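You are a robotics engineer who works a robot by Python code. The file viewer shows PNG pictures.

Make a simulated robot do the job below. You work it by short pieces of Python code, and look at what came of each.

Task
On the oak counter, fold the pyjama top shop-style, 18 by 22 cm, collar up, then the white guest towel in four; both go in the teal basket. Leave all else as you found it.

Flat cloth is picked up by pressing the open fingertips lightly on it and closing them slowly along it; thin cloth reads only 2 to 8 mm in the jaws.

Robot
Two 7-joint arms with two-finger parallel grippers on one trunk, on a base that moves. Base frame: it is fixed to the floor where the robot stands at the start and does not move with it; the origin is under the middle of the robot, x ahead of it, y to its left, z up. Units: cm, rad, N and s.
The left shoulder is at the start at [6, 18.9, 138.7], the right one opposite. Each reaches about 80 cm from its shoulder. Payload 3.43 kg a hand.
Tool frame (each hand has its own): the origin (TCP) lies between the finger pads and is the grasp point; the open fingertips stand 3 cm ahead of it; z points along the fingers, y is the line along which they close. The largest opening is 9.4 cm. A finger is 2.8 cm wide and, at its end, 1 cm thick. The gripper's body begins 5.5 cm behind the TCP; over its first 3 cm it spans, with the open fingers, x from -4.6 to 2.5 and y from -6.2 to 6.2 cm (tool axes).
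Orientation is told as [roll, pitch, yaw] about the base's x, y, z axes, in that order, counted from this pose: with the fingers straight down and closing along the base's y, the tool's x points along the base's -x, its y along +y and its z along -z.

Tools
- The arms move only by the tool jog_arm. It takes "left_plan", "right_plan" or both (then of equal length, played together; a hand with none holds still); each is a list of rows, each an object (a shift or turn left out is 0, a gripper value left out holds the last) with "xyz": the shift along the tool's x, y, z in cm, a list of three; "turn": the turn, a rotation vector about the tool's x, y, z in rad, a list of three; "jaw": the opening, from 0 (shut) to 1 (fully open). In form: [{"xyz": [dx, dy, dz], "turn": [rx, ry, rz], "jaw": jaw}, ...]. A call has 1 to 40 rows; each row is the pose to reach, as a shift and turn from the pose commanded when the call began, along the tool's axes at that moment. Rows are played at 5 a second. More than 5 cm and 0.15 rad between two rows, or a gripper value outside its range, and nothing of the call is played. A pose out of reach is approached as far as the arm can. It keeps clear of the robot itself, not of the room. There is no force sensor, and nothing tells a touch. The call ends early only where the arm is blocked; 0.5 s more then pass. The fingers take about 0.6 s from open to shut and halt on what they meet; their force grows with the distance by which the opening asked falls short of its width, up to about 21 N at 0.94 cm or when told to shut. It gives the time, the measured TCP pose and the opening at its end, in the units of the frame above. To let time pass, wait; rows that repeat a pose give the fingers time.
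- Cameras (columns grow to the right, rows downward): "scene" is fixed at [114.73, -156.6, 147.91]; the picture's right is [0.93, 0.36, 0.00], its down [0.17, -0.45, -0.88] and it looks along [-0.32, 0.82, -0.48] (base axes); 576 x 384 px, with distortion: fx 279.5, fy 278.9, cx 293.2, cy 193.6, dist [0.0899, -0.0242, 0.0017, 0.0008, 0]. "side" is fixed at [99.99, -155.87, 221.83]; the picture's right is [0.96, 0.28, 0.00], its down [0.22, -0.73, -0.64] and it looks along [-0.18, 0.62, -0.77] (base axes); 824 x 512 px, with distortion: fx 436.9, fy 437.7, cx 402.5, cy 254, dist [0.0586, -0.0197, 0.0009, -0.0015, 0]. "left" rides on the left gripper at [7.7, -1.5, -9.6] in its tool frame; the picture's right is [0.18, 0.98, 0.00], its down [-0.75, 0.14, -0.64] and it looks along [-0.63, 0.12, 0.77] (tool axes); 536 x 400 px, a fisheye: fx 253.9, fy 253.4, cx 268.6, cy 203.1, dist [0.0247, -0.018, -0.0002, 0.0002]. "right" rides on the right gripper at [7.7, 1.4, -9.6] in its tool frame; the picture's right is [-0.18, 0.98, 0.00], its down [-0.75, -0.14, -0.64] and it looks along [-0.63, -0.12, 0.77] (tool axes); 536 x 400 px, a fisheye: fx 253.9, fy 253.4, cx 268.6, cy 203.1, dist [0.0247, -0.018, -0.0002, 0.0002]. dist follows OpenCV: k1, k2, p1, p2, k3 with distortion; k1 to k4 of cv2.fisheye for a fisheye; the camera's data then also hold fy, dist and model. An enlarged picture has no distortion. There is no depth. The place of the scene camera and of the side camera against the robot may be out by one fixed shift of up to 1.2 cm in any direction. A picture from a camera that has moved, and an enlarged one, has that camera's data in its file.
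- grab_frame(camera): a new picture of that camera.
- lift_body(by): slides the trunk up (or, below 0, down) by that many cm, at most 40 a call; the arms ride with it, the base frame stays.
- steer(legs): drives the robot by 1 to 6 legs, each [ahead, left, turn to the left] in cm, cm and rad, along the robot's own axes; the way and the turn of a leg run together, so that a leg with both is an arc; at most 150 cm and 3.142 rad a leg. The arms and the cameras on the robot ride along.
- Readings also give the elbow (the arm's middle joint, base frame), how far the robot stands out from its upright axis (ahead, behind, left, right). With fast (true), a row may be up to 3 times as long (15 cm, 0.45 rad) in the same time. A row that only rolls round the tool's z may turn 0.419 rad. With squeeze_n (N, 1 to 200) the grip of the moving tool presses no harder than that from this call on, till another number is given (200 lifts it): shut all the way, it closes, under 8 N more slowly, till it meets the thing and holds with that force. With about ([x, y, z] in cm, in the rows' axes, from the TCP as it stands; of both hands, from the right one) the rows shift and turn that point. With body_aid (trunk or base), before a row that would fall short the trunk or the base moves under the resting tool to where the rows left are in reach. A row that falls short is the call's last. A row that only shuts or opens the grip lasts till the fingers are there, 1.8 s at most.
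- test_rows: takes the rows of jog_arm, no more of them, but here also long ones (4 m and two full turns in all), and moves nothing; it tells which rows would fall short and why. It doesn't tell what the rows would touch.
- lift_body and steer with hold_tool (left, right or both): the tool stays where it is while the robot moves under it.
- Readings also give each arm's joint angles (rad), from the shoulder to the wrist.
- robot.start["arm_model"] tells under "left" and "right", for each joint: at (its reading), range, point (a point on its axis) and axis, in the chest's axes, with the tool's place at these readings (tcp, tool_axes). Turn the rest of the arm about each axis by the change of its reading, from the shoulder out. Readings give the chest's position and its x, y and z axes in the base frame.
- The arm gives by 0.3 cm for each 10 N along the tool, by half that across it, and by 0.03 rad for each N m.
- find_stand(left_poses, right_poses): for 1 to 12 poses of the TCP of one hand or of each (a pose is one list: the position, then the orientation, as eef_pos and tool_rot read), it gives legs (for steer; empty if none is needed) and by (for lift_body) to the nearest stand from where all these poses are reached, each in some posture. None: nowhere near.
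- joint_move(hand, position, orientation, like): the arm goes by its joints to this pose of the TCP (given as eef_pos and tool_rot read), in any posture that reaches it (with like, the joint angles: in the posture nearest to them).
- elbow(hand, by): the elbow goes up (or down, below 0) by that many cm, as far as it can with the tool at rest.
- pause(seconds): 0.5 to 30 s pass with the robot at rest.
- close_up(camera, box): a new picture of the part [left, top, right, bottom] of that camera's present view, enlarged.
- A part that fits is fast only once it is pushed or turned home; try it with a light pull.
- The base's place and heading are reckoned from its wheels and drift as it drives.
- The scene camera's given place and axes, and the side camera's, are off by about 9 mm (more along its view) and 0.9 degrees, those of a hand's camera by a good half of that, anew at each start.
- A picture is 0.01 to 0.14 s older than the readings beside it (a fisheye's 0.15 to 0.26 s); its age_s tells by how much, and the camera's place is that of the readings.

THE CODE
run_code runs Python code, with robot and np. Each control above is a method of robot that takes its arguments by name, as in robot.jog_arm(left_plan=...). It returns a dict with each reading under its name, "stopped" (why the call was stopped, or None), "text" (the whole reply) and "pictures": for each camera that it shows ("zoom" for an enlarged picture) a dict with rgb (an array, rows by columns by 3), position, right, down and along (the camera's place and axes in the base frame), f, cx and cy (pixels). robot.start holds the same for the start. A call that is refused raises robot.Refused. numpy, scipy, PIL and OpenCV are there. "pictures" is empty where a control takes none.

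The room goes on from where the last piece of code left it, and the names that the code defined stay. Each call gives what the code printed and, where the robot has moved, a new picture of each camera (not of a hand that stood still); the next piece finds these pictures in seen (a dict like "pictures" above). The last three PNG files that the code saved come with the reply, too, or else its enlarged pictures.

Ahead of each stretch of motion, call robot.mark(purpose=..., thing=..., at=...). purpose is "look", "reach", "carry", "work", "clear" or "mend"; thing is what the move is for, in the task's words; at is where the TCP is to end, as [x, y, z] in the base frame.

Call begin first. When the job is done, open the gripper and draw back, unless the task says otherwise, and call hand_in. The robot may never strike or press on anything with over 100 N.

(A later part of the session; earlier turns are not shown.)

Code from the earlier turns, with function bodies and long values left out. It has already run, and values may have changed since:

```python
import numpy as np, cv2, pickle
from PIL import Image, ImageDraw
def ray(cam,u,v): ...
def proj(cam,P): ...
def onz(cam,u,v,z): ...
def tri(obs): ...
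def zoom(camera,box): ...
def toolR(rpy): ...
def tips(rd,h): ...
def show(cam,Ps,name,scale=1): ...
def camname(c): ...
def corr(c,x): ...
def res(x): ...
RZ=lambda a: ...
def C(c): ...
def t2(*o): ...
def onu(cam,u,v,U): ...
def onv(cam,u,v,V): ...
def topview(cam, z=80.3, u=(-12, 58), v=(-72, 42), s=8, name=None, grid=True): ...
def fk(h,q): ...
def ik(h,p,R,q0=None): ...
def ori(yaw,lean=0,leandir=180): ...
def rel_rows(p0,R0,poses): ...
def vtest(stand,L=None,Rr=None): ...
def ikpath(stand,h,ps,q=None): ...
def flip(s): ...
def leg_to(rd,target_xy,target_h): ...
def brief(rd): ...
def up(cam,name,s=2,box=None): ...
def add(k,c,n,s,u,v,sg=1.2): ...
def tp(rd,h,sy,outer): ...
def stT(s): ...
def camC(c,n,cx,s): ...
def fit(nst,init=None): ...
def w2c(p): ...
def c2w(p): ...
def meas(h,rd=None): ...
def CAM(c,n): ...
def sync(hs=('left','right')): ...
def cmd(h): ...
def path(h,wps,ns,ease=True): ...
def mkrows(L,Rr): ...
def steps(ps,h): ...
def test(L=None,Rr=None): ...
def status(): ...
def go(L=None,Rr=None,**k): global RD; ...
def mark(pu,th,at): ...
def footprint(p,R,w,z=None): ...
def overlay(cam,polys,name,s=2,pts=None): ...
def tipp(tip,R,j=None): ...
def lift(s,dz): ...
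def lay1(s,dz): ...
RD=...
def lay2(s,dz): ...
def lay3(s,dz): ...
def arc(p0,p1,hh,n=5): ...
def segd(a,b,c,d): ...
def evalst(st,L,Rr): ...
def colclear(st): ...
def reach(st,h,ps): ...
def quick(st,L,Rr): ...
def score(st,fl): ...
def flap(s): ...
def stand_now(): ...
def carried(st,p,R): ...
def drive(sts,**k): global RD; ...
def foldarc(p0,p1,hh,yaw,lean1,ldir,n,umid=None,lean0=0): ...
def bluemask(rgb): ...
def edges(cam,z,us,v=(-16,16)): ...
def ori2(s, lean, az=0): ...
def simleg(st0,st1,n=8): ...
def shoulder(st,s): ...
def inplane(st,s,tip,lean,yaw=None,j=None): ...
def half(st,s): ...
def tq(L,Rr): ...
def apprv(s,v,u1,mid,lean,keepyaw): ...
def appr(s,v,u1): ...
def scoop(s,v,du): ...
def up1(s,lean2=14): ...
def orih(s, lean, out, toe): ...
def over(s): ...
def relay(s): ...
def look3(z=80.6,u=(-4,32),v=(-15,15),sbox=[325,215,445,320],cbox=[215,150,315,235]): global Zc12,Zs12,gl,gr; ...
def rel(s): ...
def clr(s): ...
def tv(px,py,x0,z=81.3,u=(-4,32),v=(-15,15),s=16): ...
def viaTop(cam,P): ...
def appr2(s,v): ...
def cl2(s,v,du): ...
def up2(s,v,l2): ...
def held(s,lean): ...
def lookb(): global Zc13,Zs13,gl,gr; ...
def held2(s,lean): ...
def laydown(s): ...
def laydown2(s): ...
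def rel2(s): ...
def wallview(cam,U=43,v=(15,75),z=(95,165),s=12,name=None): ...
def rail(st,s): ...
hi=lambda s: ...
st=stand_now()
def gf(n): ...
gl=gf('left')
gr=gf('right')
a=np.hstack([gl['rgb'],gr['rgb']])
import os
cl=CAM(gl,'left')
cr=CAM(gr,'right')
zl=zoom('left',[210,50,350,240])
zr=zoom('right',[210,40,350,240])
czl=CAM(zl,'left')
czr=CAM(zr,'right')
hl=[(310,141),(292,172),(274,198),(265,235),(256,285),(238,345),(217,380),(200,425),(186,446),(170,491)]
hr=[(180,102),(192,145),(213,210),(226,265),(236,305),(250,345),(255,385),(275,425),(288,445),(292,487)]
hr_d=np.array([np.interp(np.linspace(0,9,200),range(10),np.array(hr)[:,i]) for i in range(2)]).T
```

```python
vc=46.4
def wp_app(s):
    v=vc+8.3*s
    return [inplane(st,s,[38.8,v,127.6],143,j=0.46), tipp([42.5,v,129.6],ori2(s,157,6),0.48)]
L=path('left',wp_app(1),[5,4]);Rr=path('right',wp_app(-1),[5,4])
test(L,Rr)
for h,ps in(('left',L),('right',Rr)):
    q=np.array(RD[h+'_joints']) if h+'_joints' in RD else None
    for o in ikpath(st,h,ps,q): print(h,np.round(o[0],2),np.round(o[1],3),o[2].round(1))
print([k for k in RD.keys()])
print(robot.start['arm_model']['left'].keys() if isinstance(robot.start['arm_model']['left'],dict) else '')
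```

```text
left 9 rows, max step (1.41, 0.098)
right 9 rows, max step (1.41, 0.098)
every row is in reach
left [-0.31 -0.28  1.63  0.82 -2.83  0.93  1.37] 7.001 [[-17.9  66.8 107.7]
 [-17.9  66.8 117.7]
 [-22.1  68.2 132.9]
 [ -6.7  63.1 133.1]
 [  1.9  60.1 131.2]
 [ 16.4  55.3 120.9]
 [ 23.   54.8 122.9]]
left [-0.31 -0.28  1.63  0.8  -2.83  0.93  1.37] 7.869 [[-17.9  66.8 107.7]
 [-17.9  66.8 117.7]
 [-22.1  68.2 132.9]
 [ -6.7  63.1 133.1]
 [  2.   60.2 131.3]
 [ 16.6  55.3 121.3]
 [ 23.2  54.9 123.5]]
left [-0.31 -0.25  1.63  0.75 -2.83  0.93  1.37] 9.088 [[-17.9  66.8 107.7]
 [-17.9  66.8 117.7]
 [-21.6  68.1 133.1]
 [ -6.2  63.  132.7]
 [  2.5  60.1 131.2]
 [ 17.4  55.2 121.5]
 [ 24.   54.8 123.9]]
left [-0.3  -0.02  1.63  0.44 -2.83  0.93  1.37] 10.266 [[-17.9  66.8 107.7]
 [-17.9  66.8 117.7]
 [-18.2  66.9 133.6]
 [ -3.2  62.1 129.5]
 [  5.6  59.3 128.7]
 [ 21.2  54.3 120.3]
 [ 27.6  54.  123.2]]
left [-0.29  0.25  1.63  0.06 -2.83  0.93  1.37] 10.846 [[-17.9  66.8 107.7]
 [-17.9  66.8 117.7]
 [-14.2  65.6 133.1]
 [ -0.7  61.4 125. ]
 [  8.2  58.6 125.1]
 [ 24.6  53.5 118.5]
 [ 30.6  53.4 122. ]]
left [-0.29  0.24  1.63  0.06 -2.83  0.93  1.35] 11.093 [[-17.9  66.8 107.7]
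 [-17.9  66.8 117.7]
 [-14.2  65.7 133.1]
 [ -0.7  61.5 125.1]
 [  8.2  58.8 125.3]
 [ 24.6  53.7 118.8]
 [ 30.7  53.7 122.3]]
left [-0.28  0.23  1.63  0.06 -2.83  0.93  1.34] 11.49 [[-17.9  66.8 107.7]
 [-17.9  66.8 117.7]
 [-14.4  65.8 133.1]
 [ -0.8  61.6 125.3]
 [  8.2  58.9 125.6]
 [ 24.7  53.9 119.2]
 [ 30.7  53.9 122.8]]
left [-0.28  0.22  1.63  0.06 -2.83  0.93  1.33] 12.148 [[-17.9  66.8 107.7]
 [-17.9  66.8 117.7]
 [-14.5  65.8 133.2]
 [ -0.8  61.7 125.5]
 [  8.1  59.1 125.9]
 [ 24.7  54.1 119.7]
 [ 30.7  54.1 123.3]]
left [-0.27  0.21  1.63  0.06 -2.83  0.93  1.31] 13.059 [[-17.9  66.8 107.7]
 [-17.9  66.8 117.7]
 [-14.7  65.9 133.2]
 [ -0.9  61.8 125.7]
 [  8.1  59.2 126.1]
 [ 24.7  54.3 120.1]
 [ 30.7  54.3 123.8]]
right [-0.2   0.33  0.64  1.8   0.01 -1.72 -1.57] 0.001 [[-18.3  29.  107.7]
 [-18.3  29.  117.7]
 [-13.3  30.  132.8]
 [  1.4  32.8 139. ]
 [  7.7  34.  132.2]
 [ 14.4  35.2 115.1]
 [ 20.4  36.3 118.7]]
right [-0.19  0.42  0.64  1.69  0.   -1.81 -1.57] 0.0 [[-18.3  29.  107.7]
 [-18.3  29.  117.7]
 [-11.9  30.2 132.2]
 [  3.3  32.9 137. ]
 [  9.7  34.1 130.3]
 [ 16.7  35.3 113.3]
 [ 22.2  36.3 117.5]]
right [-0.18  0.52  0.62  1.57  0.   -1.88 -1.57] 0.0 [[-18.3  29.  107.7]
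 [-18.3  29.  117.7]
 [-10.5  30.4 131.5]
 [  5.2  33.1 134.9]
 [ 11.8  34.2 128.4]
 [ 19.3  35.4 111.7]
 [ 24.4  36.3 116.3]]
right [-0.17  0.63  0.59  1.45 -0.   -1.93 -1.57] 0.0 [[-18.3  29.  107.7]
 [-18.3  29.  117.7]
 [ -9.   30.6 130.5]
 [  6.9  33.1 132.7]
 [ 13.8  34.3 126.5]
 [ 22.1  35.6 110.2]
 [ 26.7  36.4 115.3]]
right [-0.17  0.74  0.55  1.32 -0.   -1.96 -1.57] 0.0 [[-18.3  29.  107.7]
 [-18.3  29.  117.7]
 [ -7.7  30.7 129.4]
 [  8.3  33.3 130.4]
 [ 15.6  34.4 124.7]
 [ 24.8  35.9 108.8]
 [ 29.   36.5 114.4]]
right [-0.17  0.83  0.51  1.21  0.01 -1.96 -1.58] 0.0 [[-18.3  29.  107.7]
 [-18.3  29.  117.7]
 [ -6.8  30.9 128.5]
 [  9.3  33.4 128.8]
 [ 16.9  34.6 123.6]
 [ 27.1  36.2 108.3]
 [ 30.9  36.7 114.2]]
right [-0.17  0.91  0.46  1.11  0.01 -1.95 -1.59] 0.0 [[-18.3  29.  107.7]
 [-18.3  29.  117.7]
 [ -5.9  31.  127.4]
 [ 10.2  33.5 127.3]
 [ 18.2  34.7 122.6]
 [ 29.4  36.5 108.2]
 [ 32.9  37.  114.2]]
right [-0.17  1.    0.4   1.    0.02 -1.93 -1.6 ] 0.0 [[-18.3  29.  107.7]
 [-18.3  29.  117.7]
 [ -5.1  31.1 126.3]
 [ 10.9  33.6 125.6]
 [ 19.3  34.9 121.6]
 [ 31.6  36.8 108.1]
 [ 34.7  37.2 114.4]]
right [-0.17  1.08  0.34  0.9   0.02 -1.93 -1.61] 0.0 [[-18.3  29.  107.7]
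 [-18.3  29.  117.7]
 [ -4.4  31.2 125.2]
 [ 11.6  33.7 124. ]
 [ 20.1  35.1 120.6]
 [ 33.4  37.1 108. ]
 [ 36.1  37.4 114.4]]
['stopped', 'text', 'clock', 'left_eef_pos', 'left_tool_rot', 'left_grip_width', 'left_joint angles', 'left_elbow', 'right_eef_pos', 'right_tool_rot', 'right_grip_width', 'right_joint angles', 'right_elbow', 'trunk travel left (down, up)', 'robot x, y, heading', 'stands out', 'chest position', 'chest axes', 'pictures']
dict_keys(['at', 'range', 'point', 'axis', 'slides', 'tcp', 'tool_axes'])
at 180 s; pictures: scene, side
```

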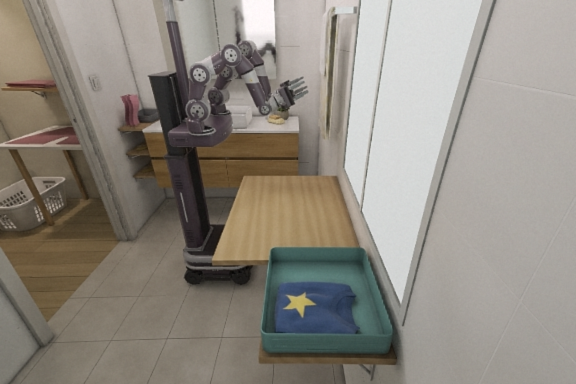

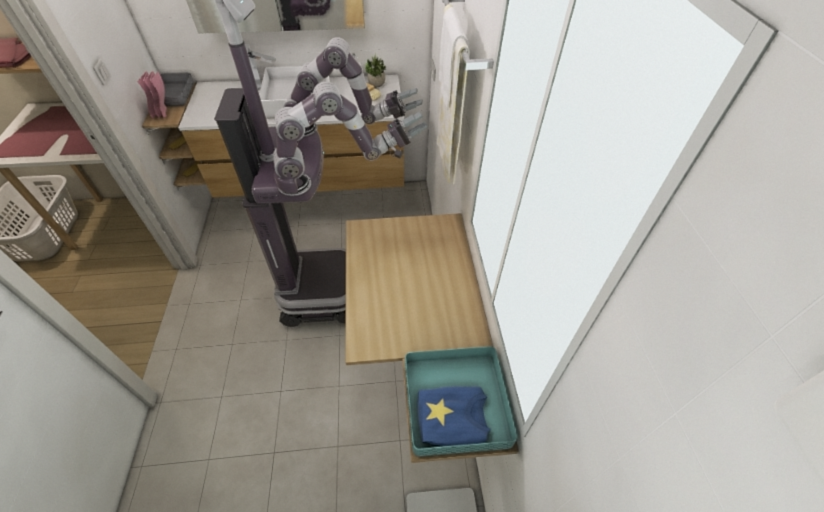

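```python
mark('reach','white guest towel',[41.4,46.4,132.5])
go(L,Rr,squeeze_n=13)
```

```text
t 182.9 stopped None chest z 117.66
  left [ 41.26  54.99 126.9 ] err [-0.07  0.17  0.06] rot err [-0.002, -0.002, 0.0] w 4.55 q [-0.2   1.14  0.16  1.08  0.05 -1.98 -1.65]
  right [ 41.27  38.06 126.86] err [-0.06  0.09  0.02] rot err [0.004, -0.002, -0.002] w 4.51 q [-0.18  1.05  0.4   0.88  0.03 -1.93 -1.61]
at 183 s; pictures: scene, right, left, side
```

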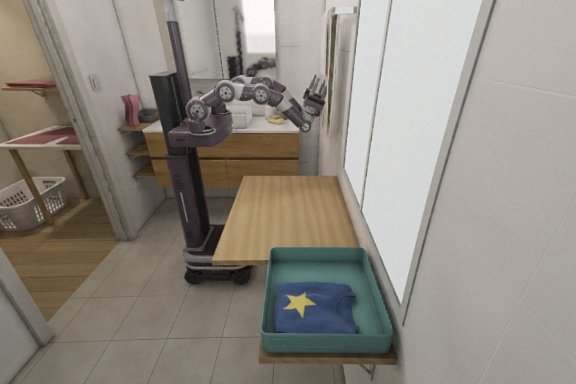

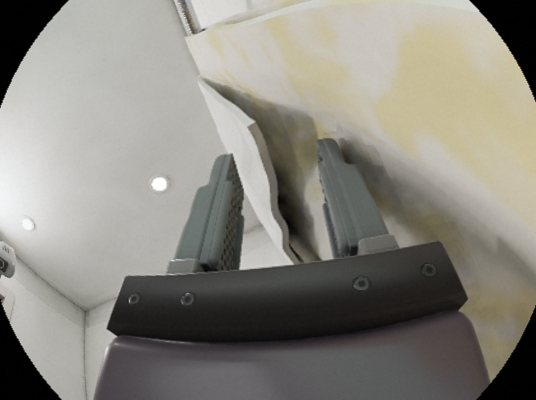

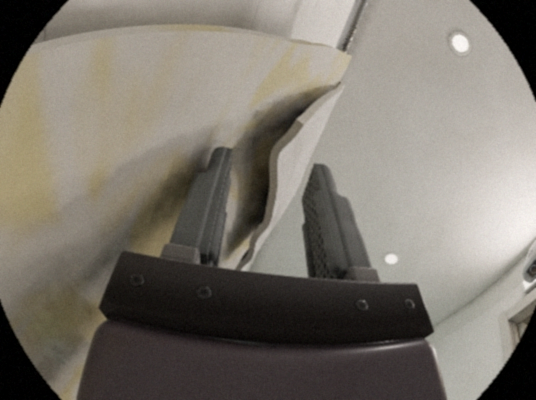

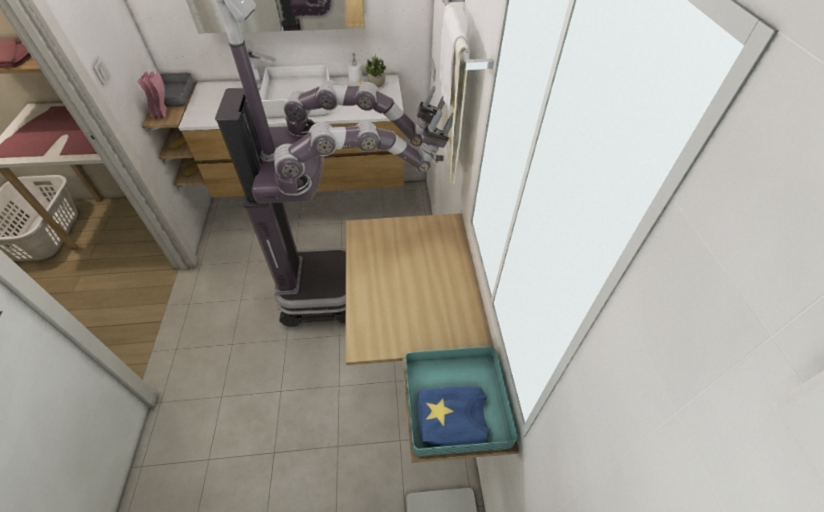

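```python
zl=zoom('left',[190,70,370,280]);zr=zoom('right',[180,70,360,280])
Image.fromarray(np.hstack([zl['rgb'],zr['rgb']])).resize((2144,1072),Image.LANCZOS).save('z2.png')
print(zl['rgb'].shape)
```

```text
(536, 536, 3)
at 185 s; pictures: none, as the robot has not moved
```

View /workdir/runs/start0/z2.png

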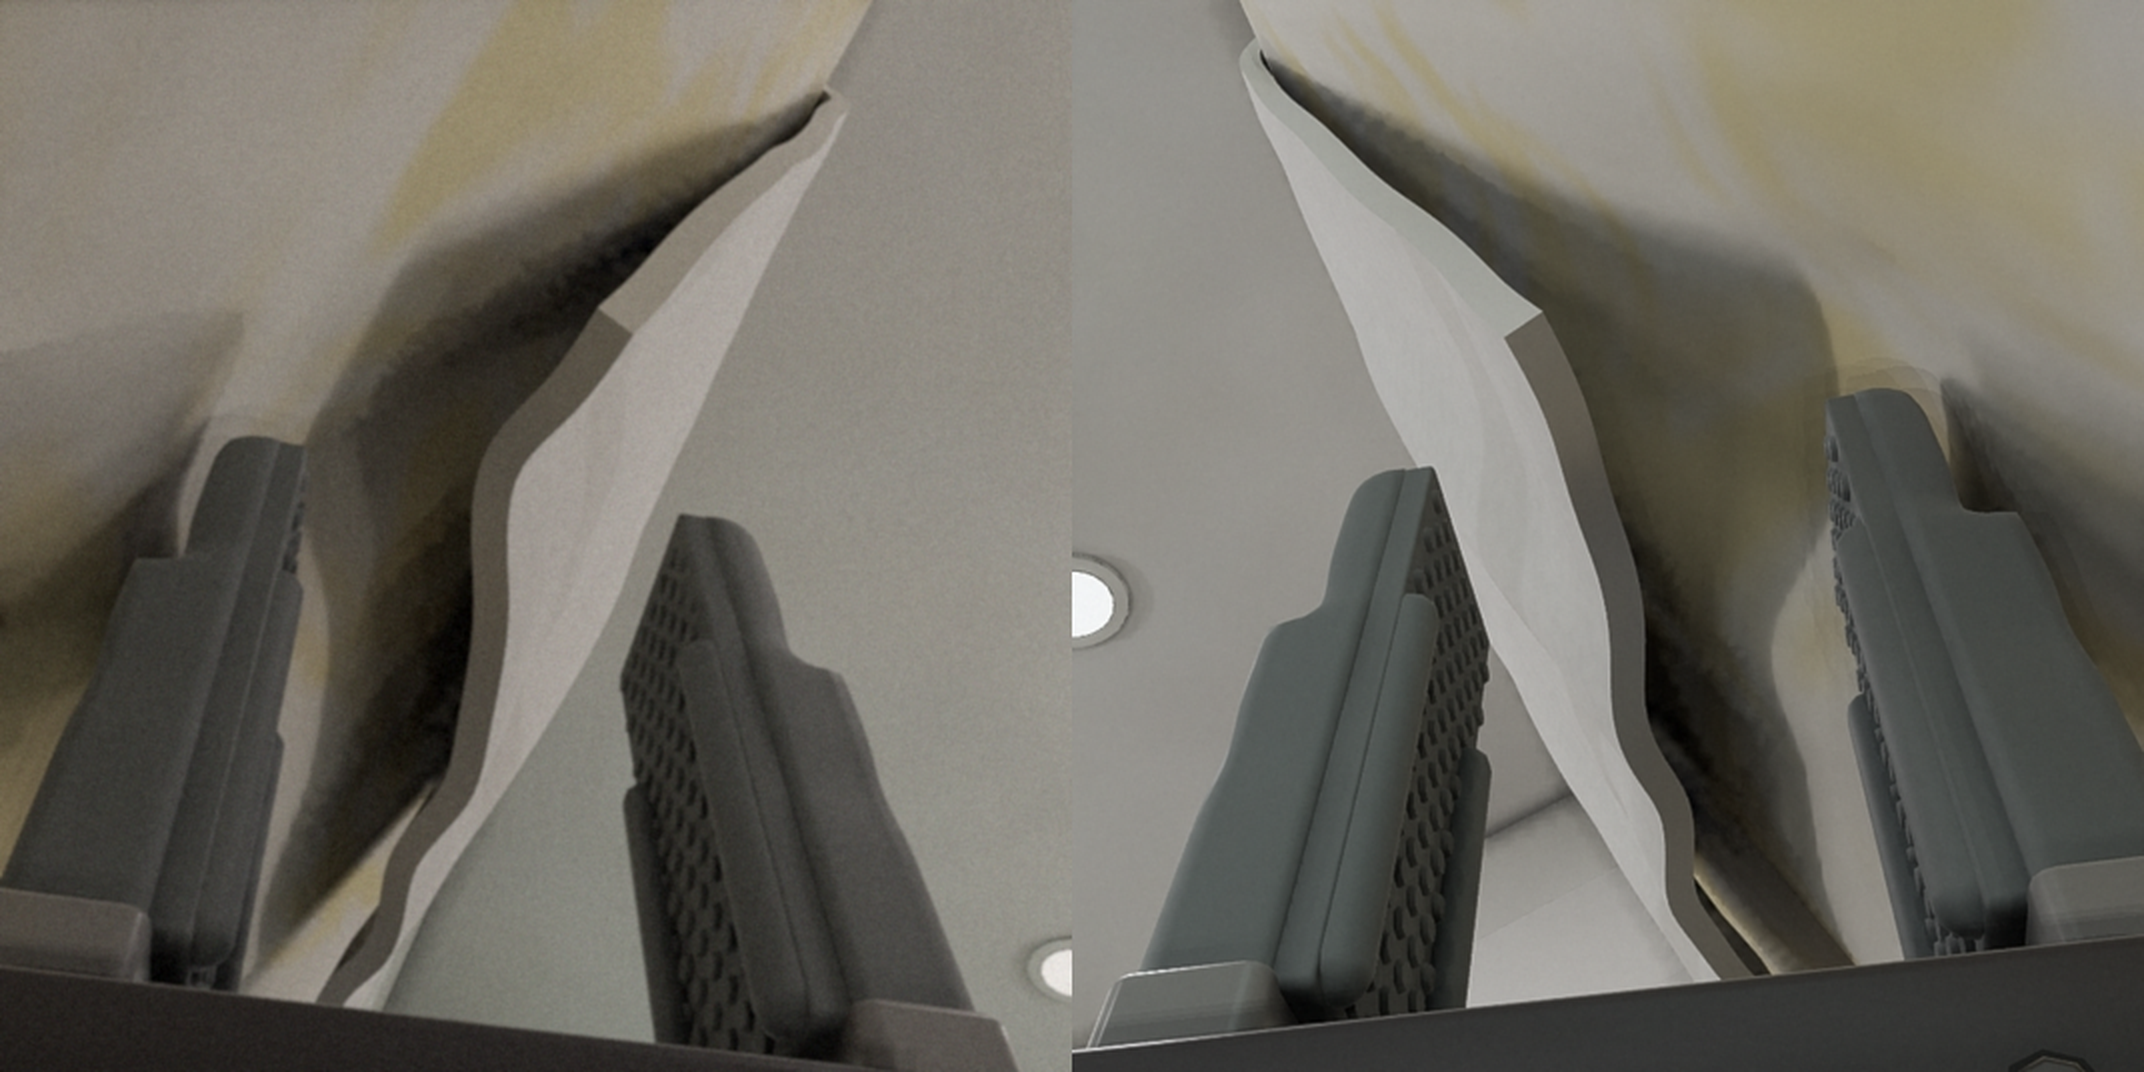

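```python
czl2=CAM(zl,'left');czr2=CAM(zr,'right')
print('L',tri([(czl2,632/2,334/2),(czl,310,141)]), onz(czl2,632/2,334/2,132.3))
print('R',tri([(czr2,(1505-1072)/2,337/2),(czr,180,102)]), onz(czr2,(1505-1072)/2,337/2,132.2))
for p in [(520,470),(508,620),(485,780),(420,870)]: print('l',onz(czl2,p[0]/2,p[1]/2,132.3).round(2))
for p in [(1560,470),(1605,600),(1615,720),(1665,830)]: print('r',onz(czr2,(p[0]-1072)/2,p[1]/2,132.3).round(2))
```

```text
L (array([ 42.08,  57.08, 132.44]), [0.24, 0.24]) [ 42.1   57.39 132.3 ]
R (array([ 41.99,  36.07, 132.21]), [0.27, 0.27]) [ 41.98  36.36 132.2 ]
l [ 42.88  54.82 132.3 ]
l [ 42.19  52.28 132.3 ]
l [ 41.48  48.89 132.3 ]
l [ 41.93  45.88 132.3 ]
r [ 42.09  38.57 132.3 ]
r [ 42.07  41.03 132.3 ]
r [ 41.53  43.42 132.3 ]
r [ 41.66  46.49 132.3 ]
at 185 s; pictures: none, as the robot has not moved
```

```python
vc=46.5
def wp_up(s):
    v=vc+8.25*s
    return [tipp([42.5,v,134.6],ori2(s,157,6),0.40), tipp([42.3,v,135.2],ori2(s,156,6),0.0), tipp([42.2,v,135.25],ori2(s,155.5,6),0.0)]
L=path('left',wp_up(1),[5,4,3]);Rr=path('right',wp_up(-1),[5,4,3])
if test(L,Rr): go(L,Rr,squeeze_n=13)
```

```text
left 12 rows, max step (1.28, 0.004)
right 12 rows, max step (1.28, 0.004)
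every row is in reach
t 187.9 stopped None chest z 117.66
  left [ 40.92  55.07 132.57] err [-0.05  0.19  0.05] rot err [-0.005, 0.004, 0.0] w 0.38 q [-0.2   0.97  0.17  1.2   0.05 -1.9  -1.65]
  right [ 40.93  38.21 132.59] err [-0.03  0.1   0.07] rot err [0.002, 0.002, 0.0] w 0.7 q [-0.18  0.87  0.42  1.    0.03 -1.86 -1.62]
at 188 s; pictures: scene, right, left, side
```

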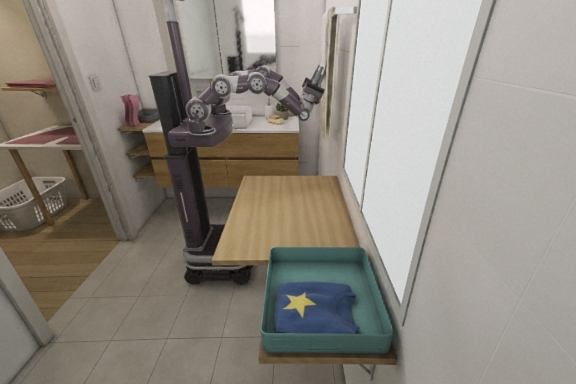

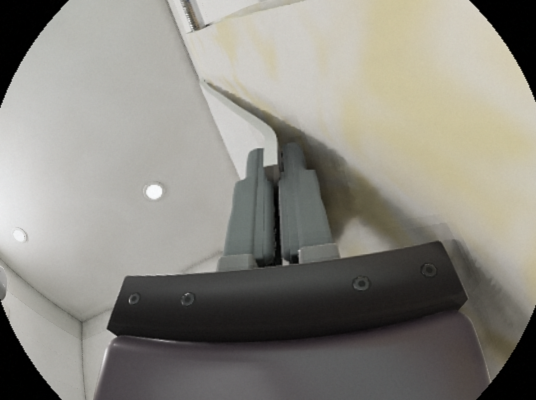

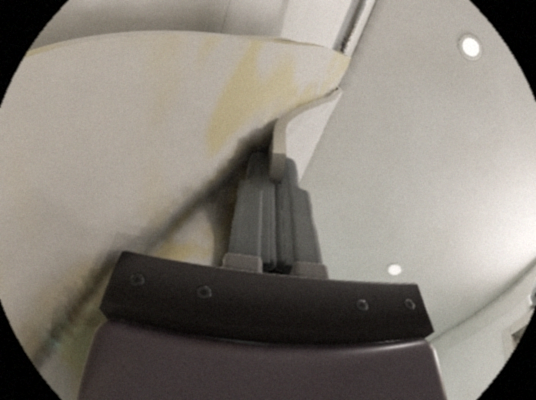

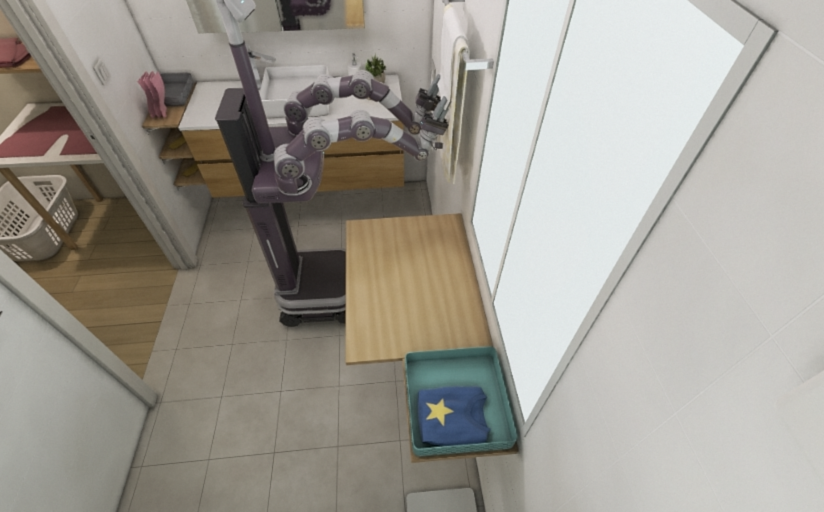

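```python
zl=zoom('left',[220,100,340,220]);zr=zoom('right',[210,95,330,215])
Image.fromarray(np.hstack([zl['rgb'],zr['rgb']])).save('z3.png')
def wp_out(s):
    v=vc+8.25*s
    return [inplane(st,s,[36,v,138],135), inplane(st,s,[28.5,v,144],108), inplane(st,s,[24.5,v,151],90)]
L=path('left',wp_out(1),[4,4,3]);Rr=path('right',wp_out(-1),[4,4,3])
test(L,Rr)
for h,ps in(('left',L),('right',Rr)):
    for o in ikpath(st,h,ps,np.array(RD[h+'_joint angles']))[::2]: print(h,np.round(o[0],2),np.round(o[1],3))
print(RD['trunk travel left (down, up)'])
```

```text
left 11 rows, max step (3.5, 0.118)
right 11 rows, max step (3.5, 0.118)
every row is in reach
left [-0.2   0.87  0.2   1.31  0.04 -1.87 -1.63] 0.0
left [-0.21  0.59  0.27  1.65  0.02 -1.81 -1.59] 0.0
left [-0.22  0.3   0.27  1.94 -0.   -1.61 -1.57] 0.0
left [-0.24  0.01  0.17  2.16  0.   -1.2  -1.57] 0.0
left [-0.26 -0.21  0.02  2.18  0.01 -0.63 -1.58] 0.0
left [-0.27 -0.26 -0.12  2.01  0.08 -0.06 -1.65] 0.0
right [-0.17  0.75  0.47  1.13  0.02 -1.83 -1.6 ] 0.0
right [-0.18  0.44  0.55  1.46  0.01 -1.76 -1.58] 0.0
right [-0.18  0.14  0.56  1.76 -0.   -1.56 -1.57] 0.0
right [-0.2  -0.16  0.45  2.   -0.01 -1.15 -1.57] 0.0
right [-0.21 -0.28  0.15  2.11 -0.01 -0.62 -1.56] 0.0
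right [-0.22 -0.28 -0.1   2.   -0.12 -0.06 -1.45] 0.001
[-74.9, 24.1]
at 189 s; pictures: scene, side, z3.png
```

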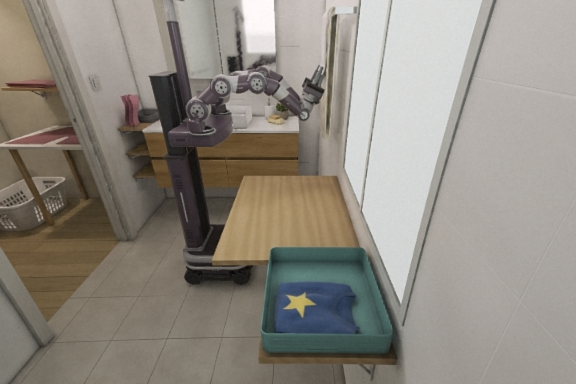

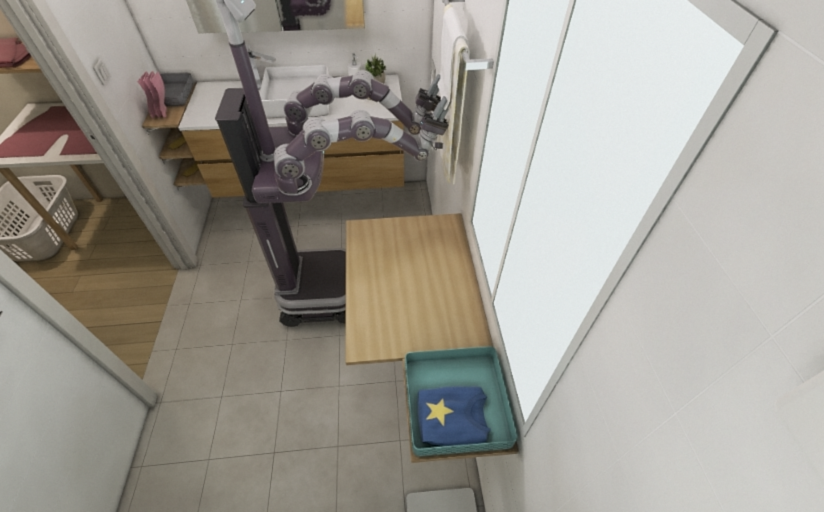

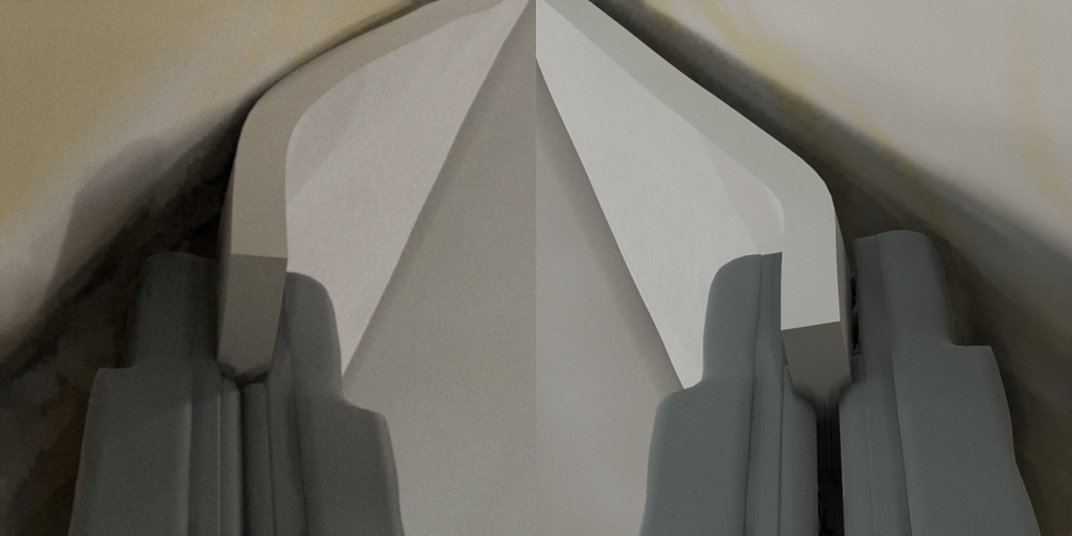

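```python
def wp_out(s):
    v=vc+8.25*s
    return [inplane(st,s,[36,v,138.5],138), inplane(st,s,[29,v,147],118), inplane(st,s,[26.5,v,162],120), inplane(st,s,[26,v,176],132)]
L=path('left',wp_out(1),[4,4,5,5]);Rr=path('right',wp_out(-1),[4,4,5,5])
test(L,Rr)
for h,ps in(('left',L),('right',Rr)):
    for o in ikpath(st,h,ps,np.array(RD[h+'_joint angles']))[1::2]: print(h,np.round(o[0],2),np.round(o[1],3))
```

```text
left 18 rows, max step (3.33, 0.088)
right 18 rows, max step (3.33, 0.087)
every row is in reach
left [-0.21  0.75  0.24  1.46  0.03 -1.87 -1.61] 0.0
left [-0.21  0.48  0.28  1.76  0.   -1.78 -1.57] 0.0
left [-0.23  0.19  0.24  2.01  0.   -1.54 -1.57] 0.0
left [-0.24 -0.05  0.13  2.13  0.   -1.12 -1.57] 0.0
left [-0.25 -0.12  0.04  2.07  0.01 -0.93 -1.58] 0.0
left [-0.26 -0.13 -0.04  1.96  0.01 -0.73 -1.58] 0.0
left [-0.26 -0.09 -0.11  1.79  0.   -0.59 -1.58] 0.0
left [-0.26  0.01 -0.18  1.58  0.01 -0.49 -1.58] 0.0
left [-0.26  0.09 -0.21  1.42  0.01 -0.46 -1.58] 0.0
right [-0.17  0.62  0.52  1.27  0.01 -1.82 -1.59] 0.0
right [-0.18  0.33  0.57  1.57 -0.   -1.73 -1.57] 0.0
right [-0.19  0.03  0.53  1.84 -0.   -1.49 -1.57] 0.0
right [-0.2  -0.21  0.4   1.98 -0.   -1.08 -1.57] 0.0
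right [-0.21 -0.27  0.31  1.93 -0.   -0.9  -1.57] 0.0
right [-0.21 -0.27  0.21  1.82 -0.   -0.7  -1.57] 0.0
right [-0.21 -0.22  0.13  1.66 -0.01 -0.57 -1.56] 0.0
right [-0.21 -0.11  0.05  1.46 -0.01 -0.48 -1.56] 0.0
right [-0.21 -0.03  0.    1.32 -0.01 -0.46 -1.56] 0.0
at 189 s; pictures: scene, side
```

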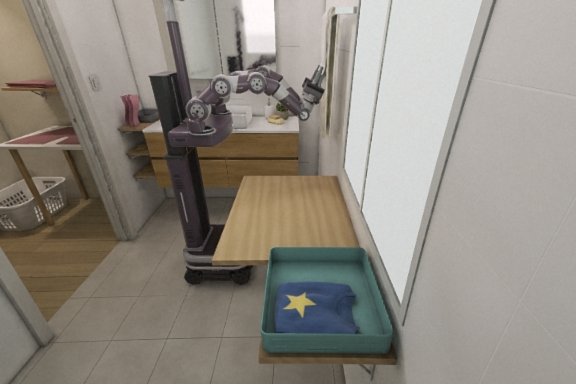

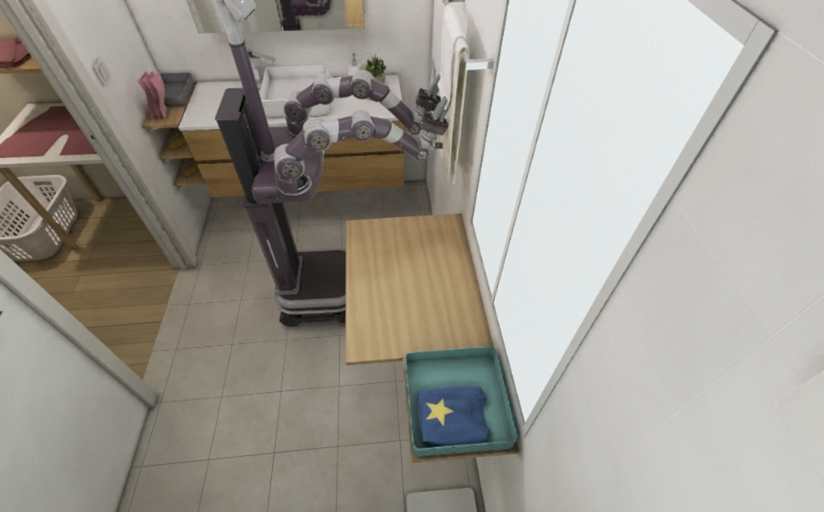

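```python
def wp_out(s):
    v=vc+8.25*s
    return [inplane(st,s,[36,v,138.5],138), inplane(st,s,[29,v,147],118), inplane(st,s,[26.5,v,162],116), inplane(st,s,[26,v,176],125)]
L=path('left',wp_out(1),[4,4,5,5]);Rr=path('right',wp_out(-1),[4,4,5,5])
mark('carry','white guest towel',[23.5,46.5,197])
if test(L,Rr): go(L,Rr)
```

```text
left 18 rows, max step (3.35, 0.088)
right 18 rows, max step (3.35, 0.087)
every row is in reach
t 193.3 stopped None chest z 117.64
  left [ 23.57  55.49 174.34] err [-0.06  0.09  0.06] rot err [-0.002, 0.005, 0.003] w 0.35 q [-0.26  0.01 -0.11  1.31  0.02 -0.24 -1.59]
  right [ 23.44  37.82 174.3 ] err [-0.15  0.08  0.02] rot err [-0.005, 0.007, 0.003] w 0.7 q [-0.23  0.02 -0.15  1.33 -0.   -0.24 -1.57]
at 193 s; pictures: scene, right, left, side
```

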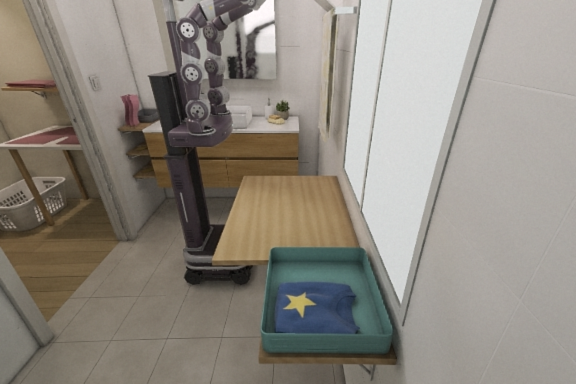

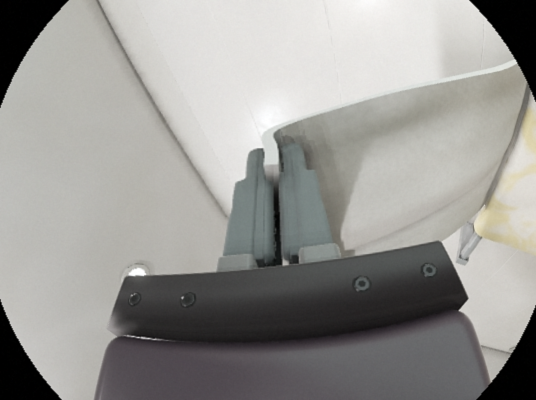

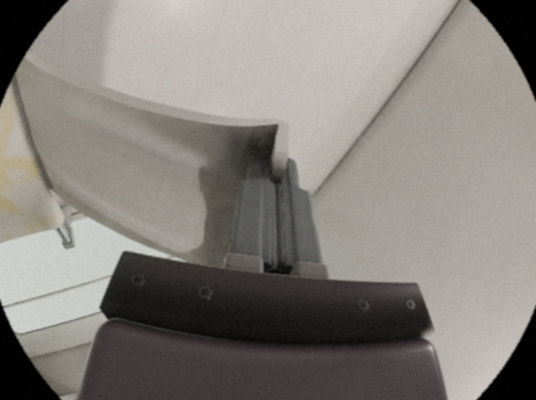

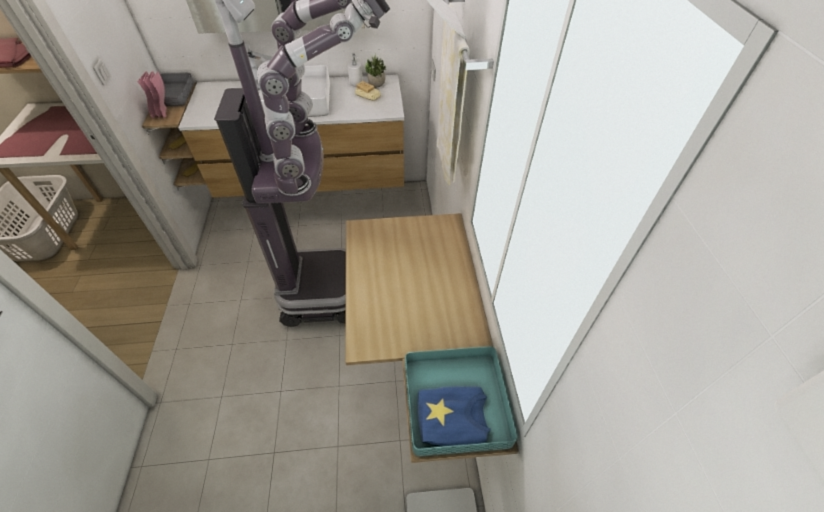

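```python
RD=robot.lift_body(by=22);sync();status()
print(RD['stopped'])
gl=gf('left');gr=gf('right');gs2=gf('side');gc2=gf('scene')
Image.fromarray(np.hstack([gl['rgb'],gr['rgb']])).save('hands.png')
```

```text
t 197.1 stopped None chest z 139.63
  left [ 23.53  55.45 196.25] err [0. 0. 0.] rot err [0.0, 0.0, 0.0] w 0.35 q [-0.26  0.03 -0.16  1.34  0.03 -0.24 -1.6 ]
  right [ 23.5   37.87 196.31] err [0. 0. 0.] rot err [0.0, 0.0, 0.0] w 0.7 q [-0.23  0.02 -0.16  1.34  0.   -0.24 -1.58]
None
at 197 s; pictures: scene, right, left, side, hands.png
```

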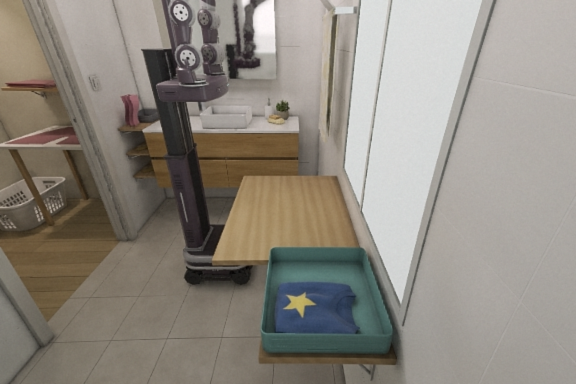

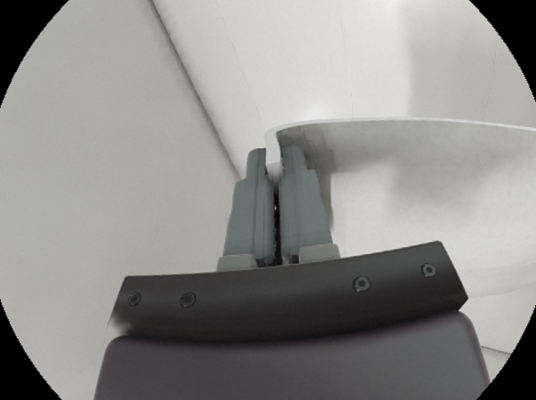

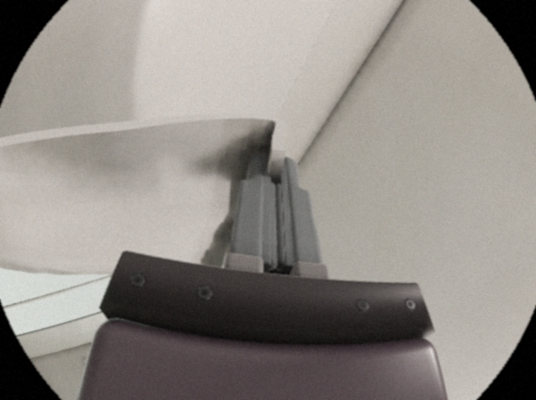

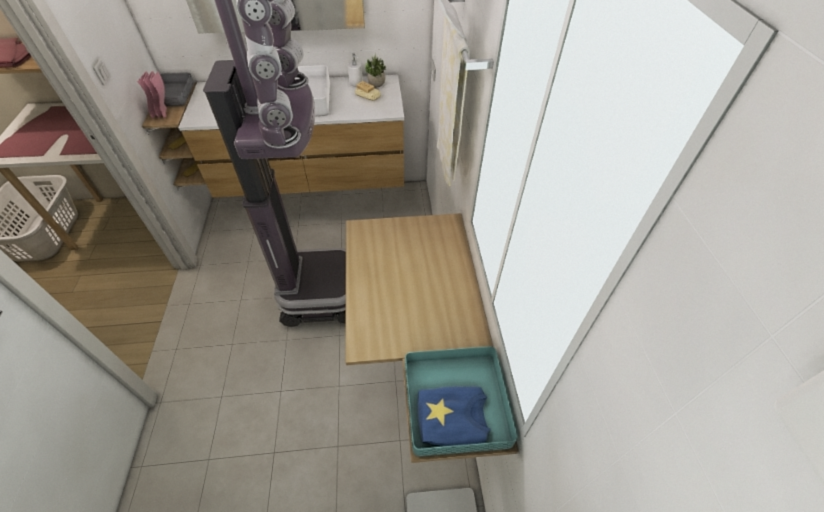

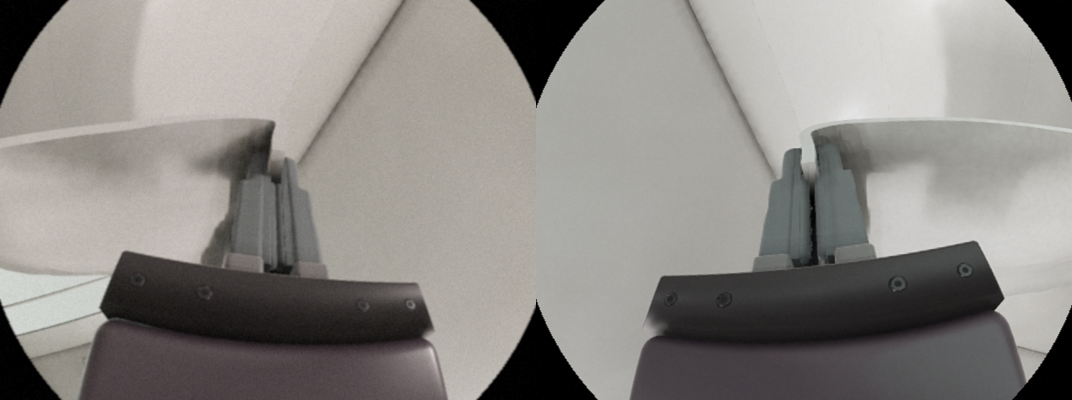

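```python
zl=zoom('left',[220,100,340,220]);zr=zoom('right',[210,95,330,215])
Image.fromarray(np.hstack([zl['rgb'],zr['rgb']])).save('z3.png')
zs=zoom('side',[400,0,520,120]);zc=zoom('scene',[290,0,370,80])
print(zs['rgb'].shape,zc['rgb'].shape)
Image.fromarray(zs['rgb']).save('zs.png');Image.fromarray(zc['rgb']).save('zc.png')
```

```text
(511, 824, 3) (384, 576, 3)
at 198 s; pictures: z3.png, zs.png, zc.png
```

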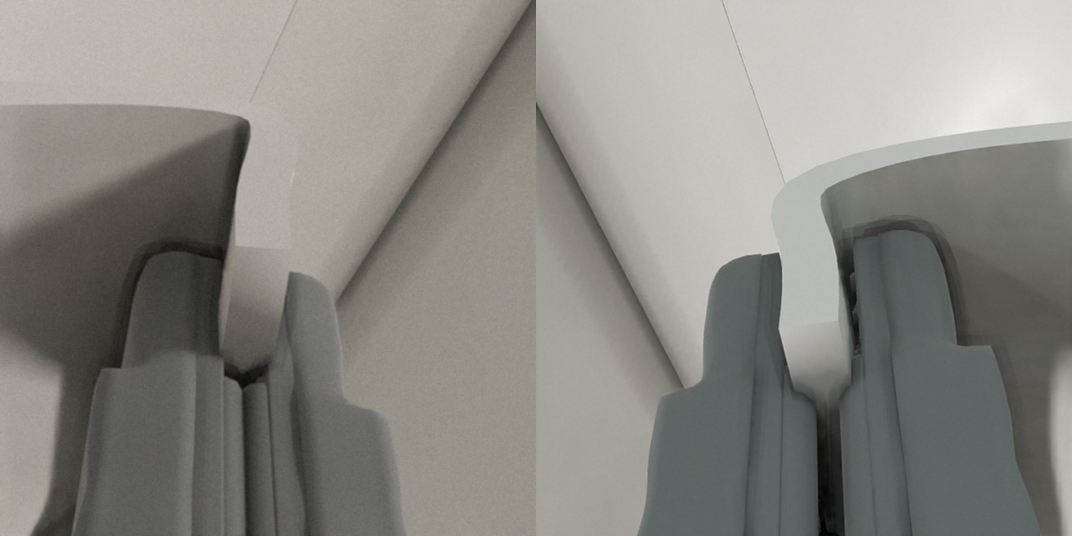

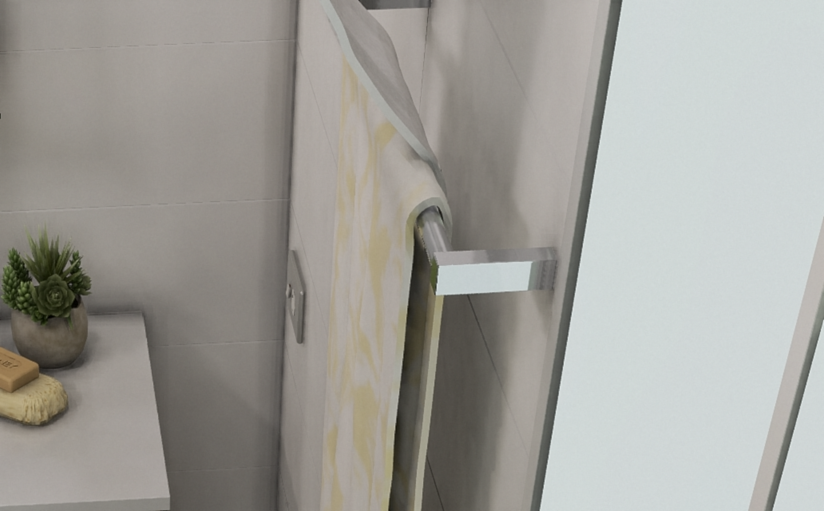

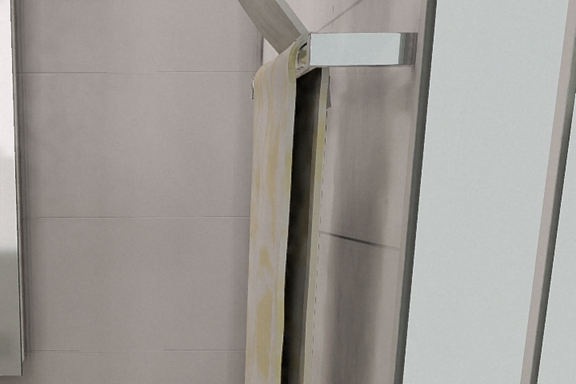

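```python
czc=CAM(zc,'scene');czs=CAM(zs,'side')
print(onv(czc,330,105,57),onv(czc,330,105,36),onv(czc,306,32,36),onv(czs,437,165,36))
st=stand_now()
def wp2(s):
    v=vc+8.25*s
    return [inplane(st,s,[21,v,206],136)]
L=path('left',wp2(1),[6]);Rr=path('right',wp2(-1),[6])
test(L,Rr)
for h,ps in(('left',L),('right',Rr)):
    for o in ikpath(st,h,ps,np.array(RD[h+'_joint angles']))[1::2]: print(h,np.round(o[0],2),np.round(o[1],3))
```

```text
[ 51.11  57.   153.83] [ 48.24  36.   152.94] [ 45.76  36.   158.41] [ 46.93  36.   157.13]
left 6 rows, max step (1.91, 0.033)
right 6 rows, max step (1.9, 0.033)
every row is in reach
left [-0.27  0.05 -0.17  1.28  0.02 -0.26 -1.59] 0.0
left [-0.28  0.08 -0.21  1.18  0.03 -0.22 -1.61] 0.0
left [-0.29  0.11 -0.23  1.12  0.01 -0.23 -1.58] 0.0
right [-0.22  0.04 -0.17  1.29 -0.02 -0.26 -1.54] 0.0
right [-0.23  0.07 -0.21  1.19 -0.01 -0.23 -1.55] 0.0
right [-0.24  0.1  -0.22  1.13 -0.02 -0.24 -1.55] 0.0
at 198 s; pictures: scene, side
```

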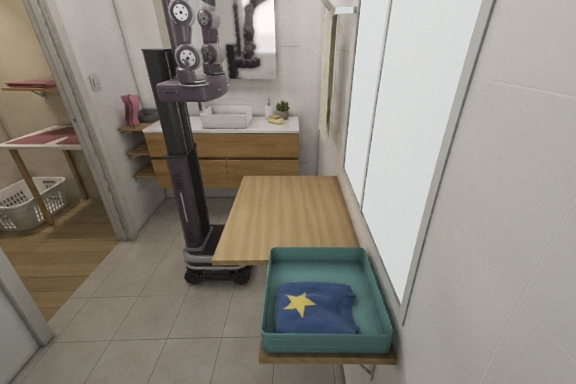

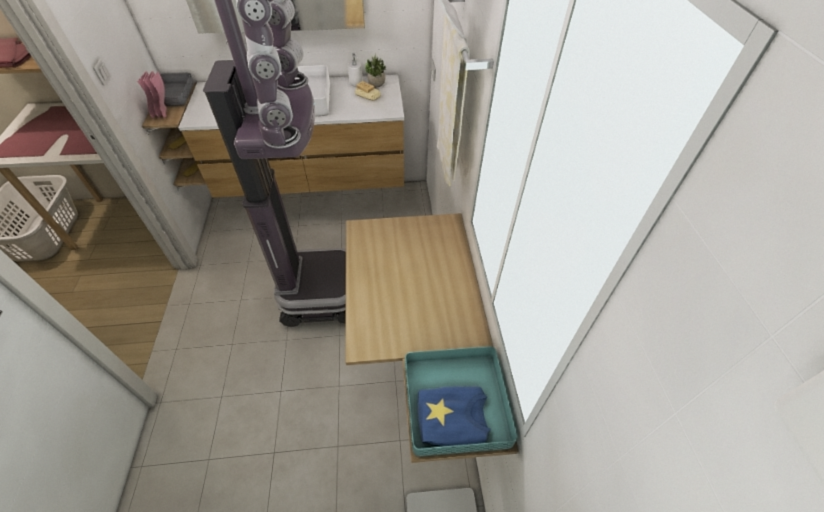

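```python
def wp2(s):
    v=vc+8.25*s
    return [inplane(st,s,[22,v,208.5],137)]
L=path('left',wp2(1),[7]);Rr=path('right',wp2(-1),[7])
mark('carry','white guest towel',[20,46.5,206.3])
if test(L,Rr): go(L,Rr)
zs=zoom('side',[380,0,520,140]);zc=zoom('scene',[250,0,370,140])
Image.fromarray(zs['rgb']).save('zs.png');Image.fromarray(zc['rgb']).save('zc.png')
```

```text
left 7 rows, max step (2.01, 0.031)
right 7 rows, max step (1.99, 0.031)
every row is in reach
t 200.3 stopped None chest z 139.64
  left [ 20.01  55.4  206.32] err [-0.03  0.06  0.01] rot err [0.003, -0.003, -0.005] w 0.35 q [-0.27  0.25 -0.26  0.87 -0.08 -0.11 -1.49]
  right [ 19.94  37.72 206.22] err [-0.07 -0.07 -0.09] rot err [0.007, -0.0, -0.001] w 0.7 q [-0.25  0.23 -0.26  0.89  0.08 -0.12 -1.65]
at 200 s; pictures: scene, right, left, side, zs.png, zc.png
```

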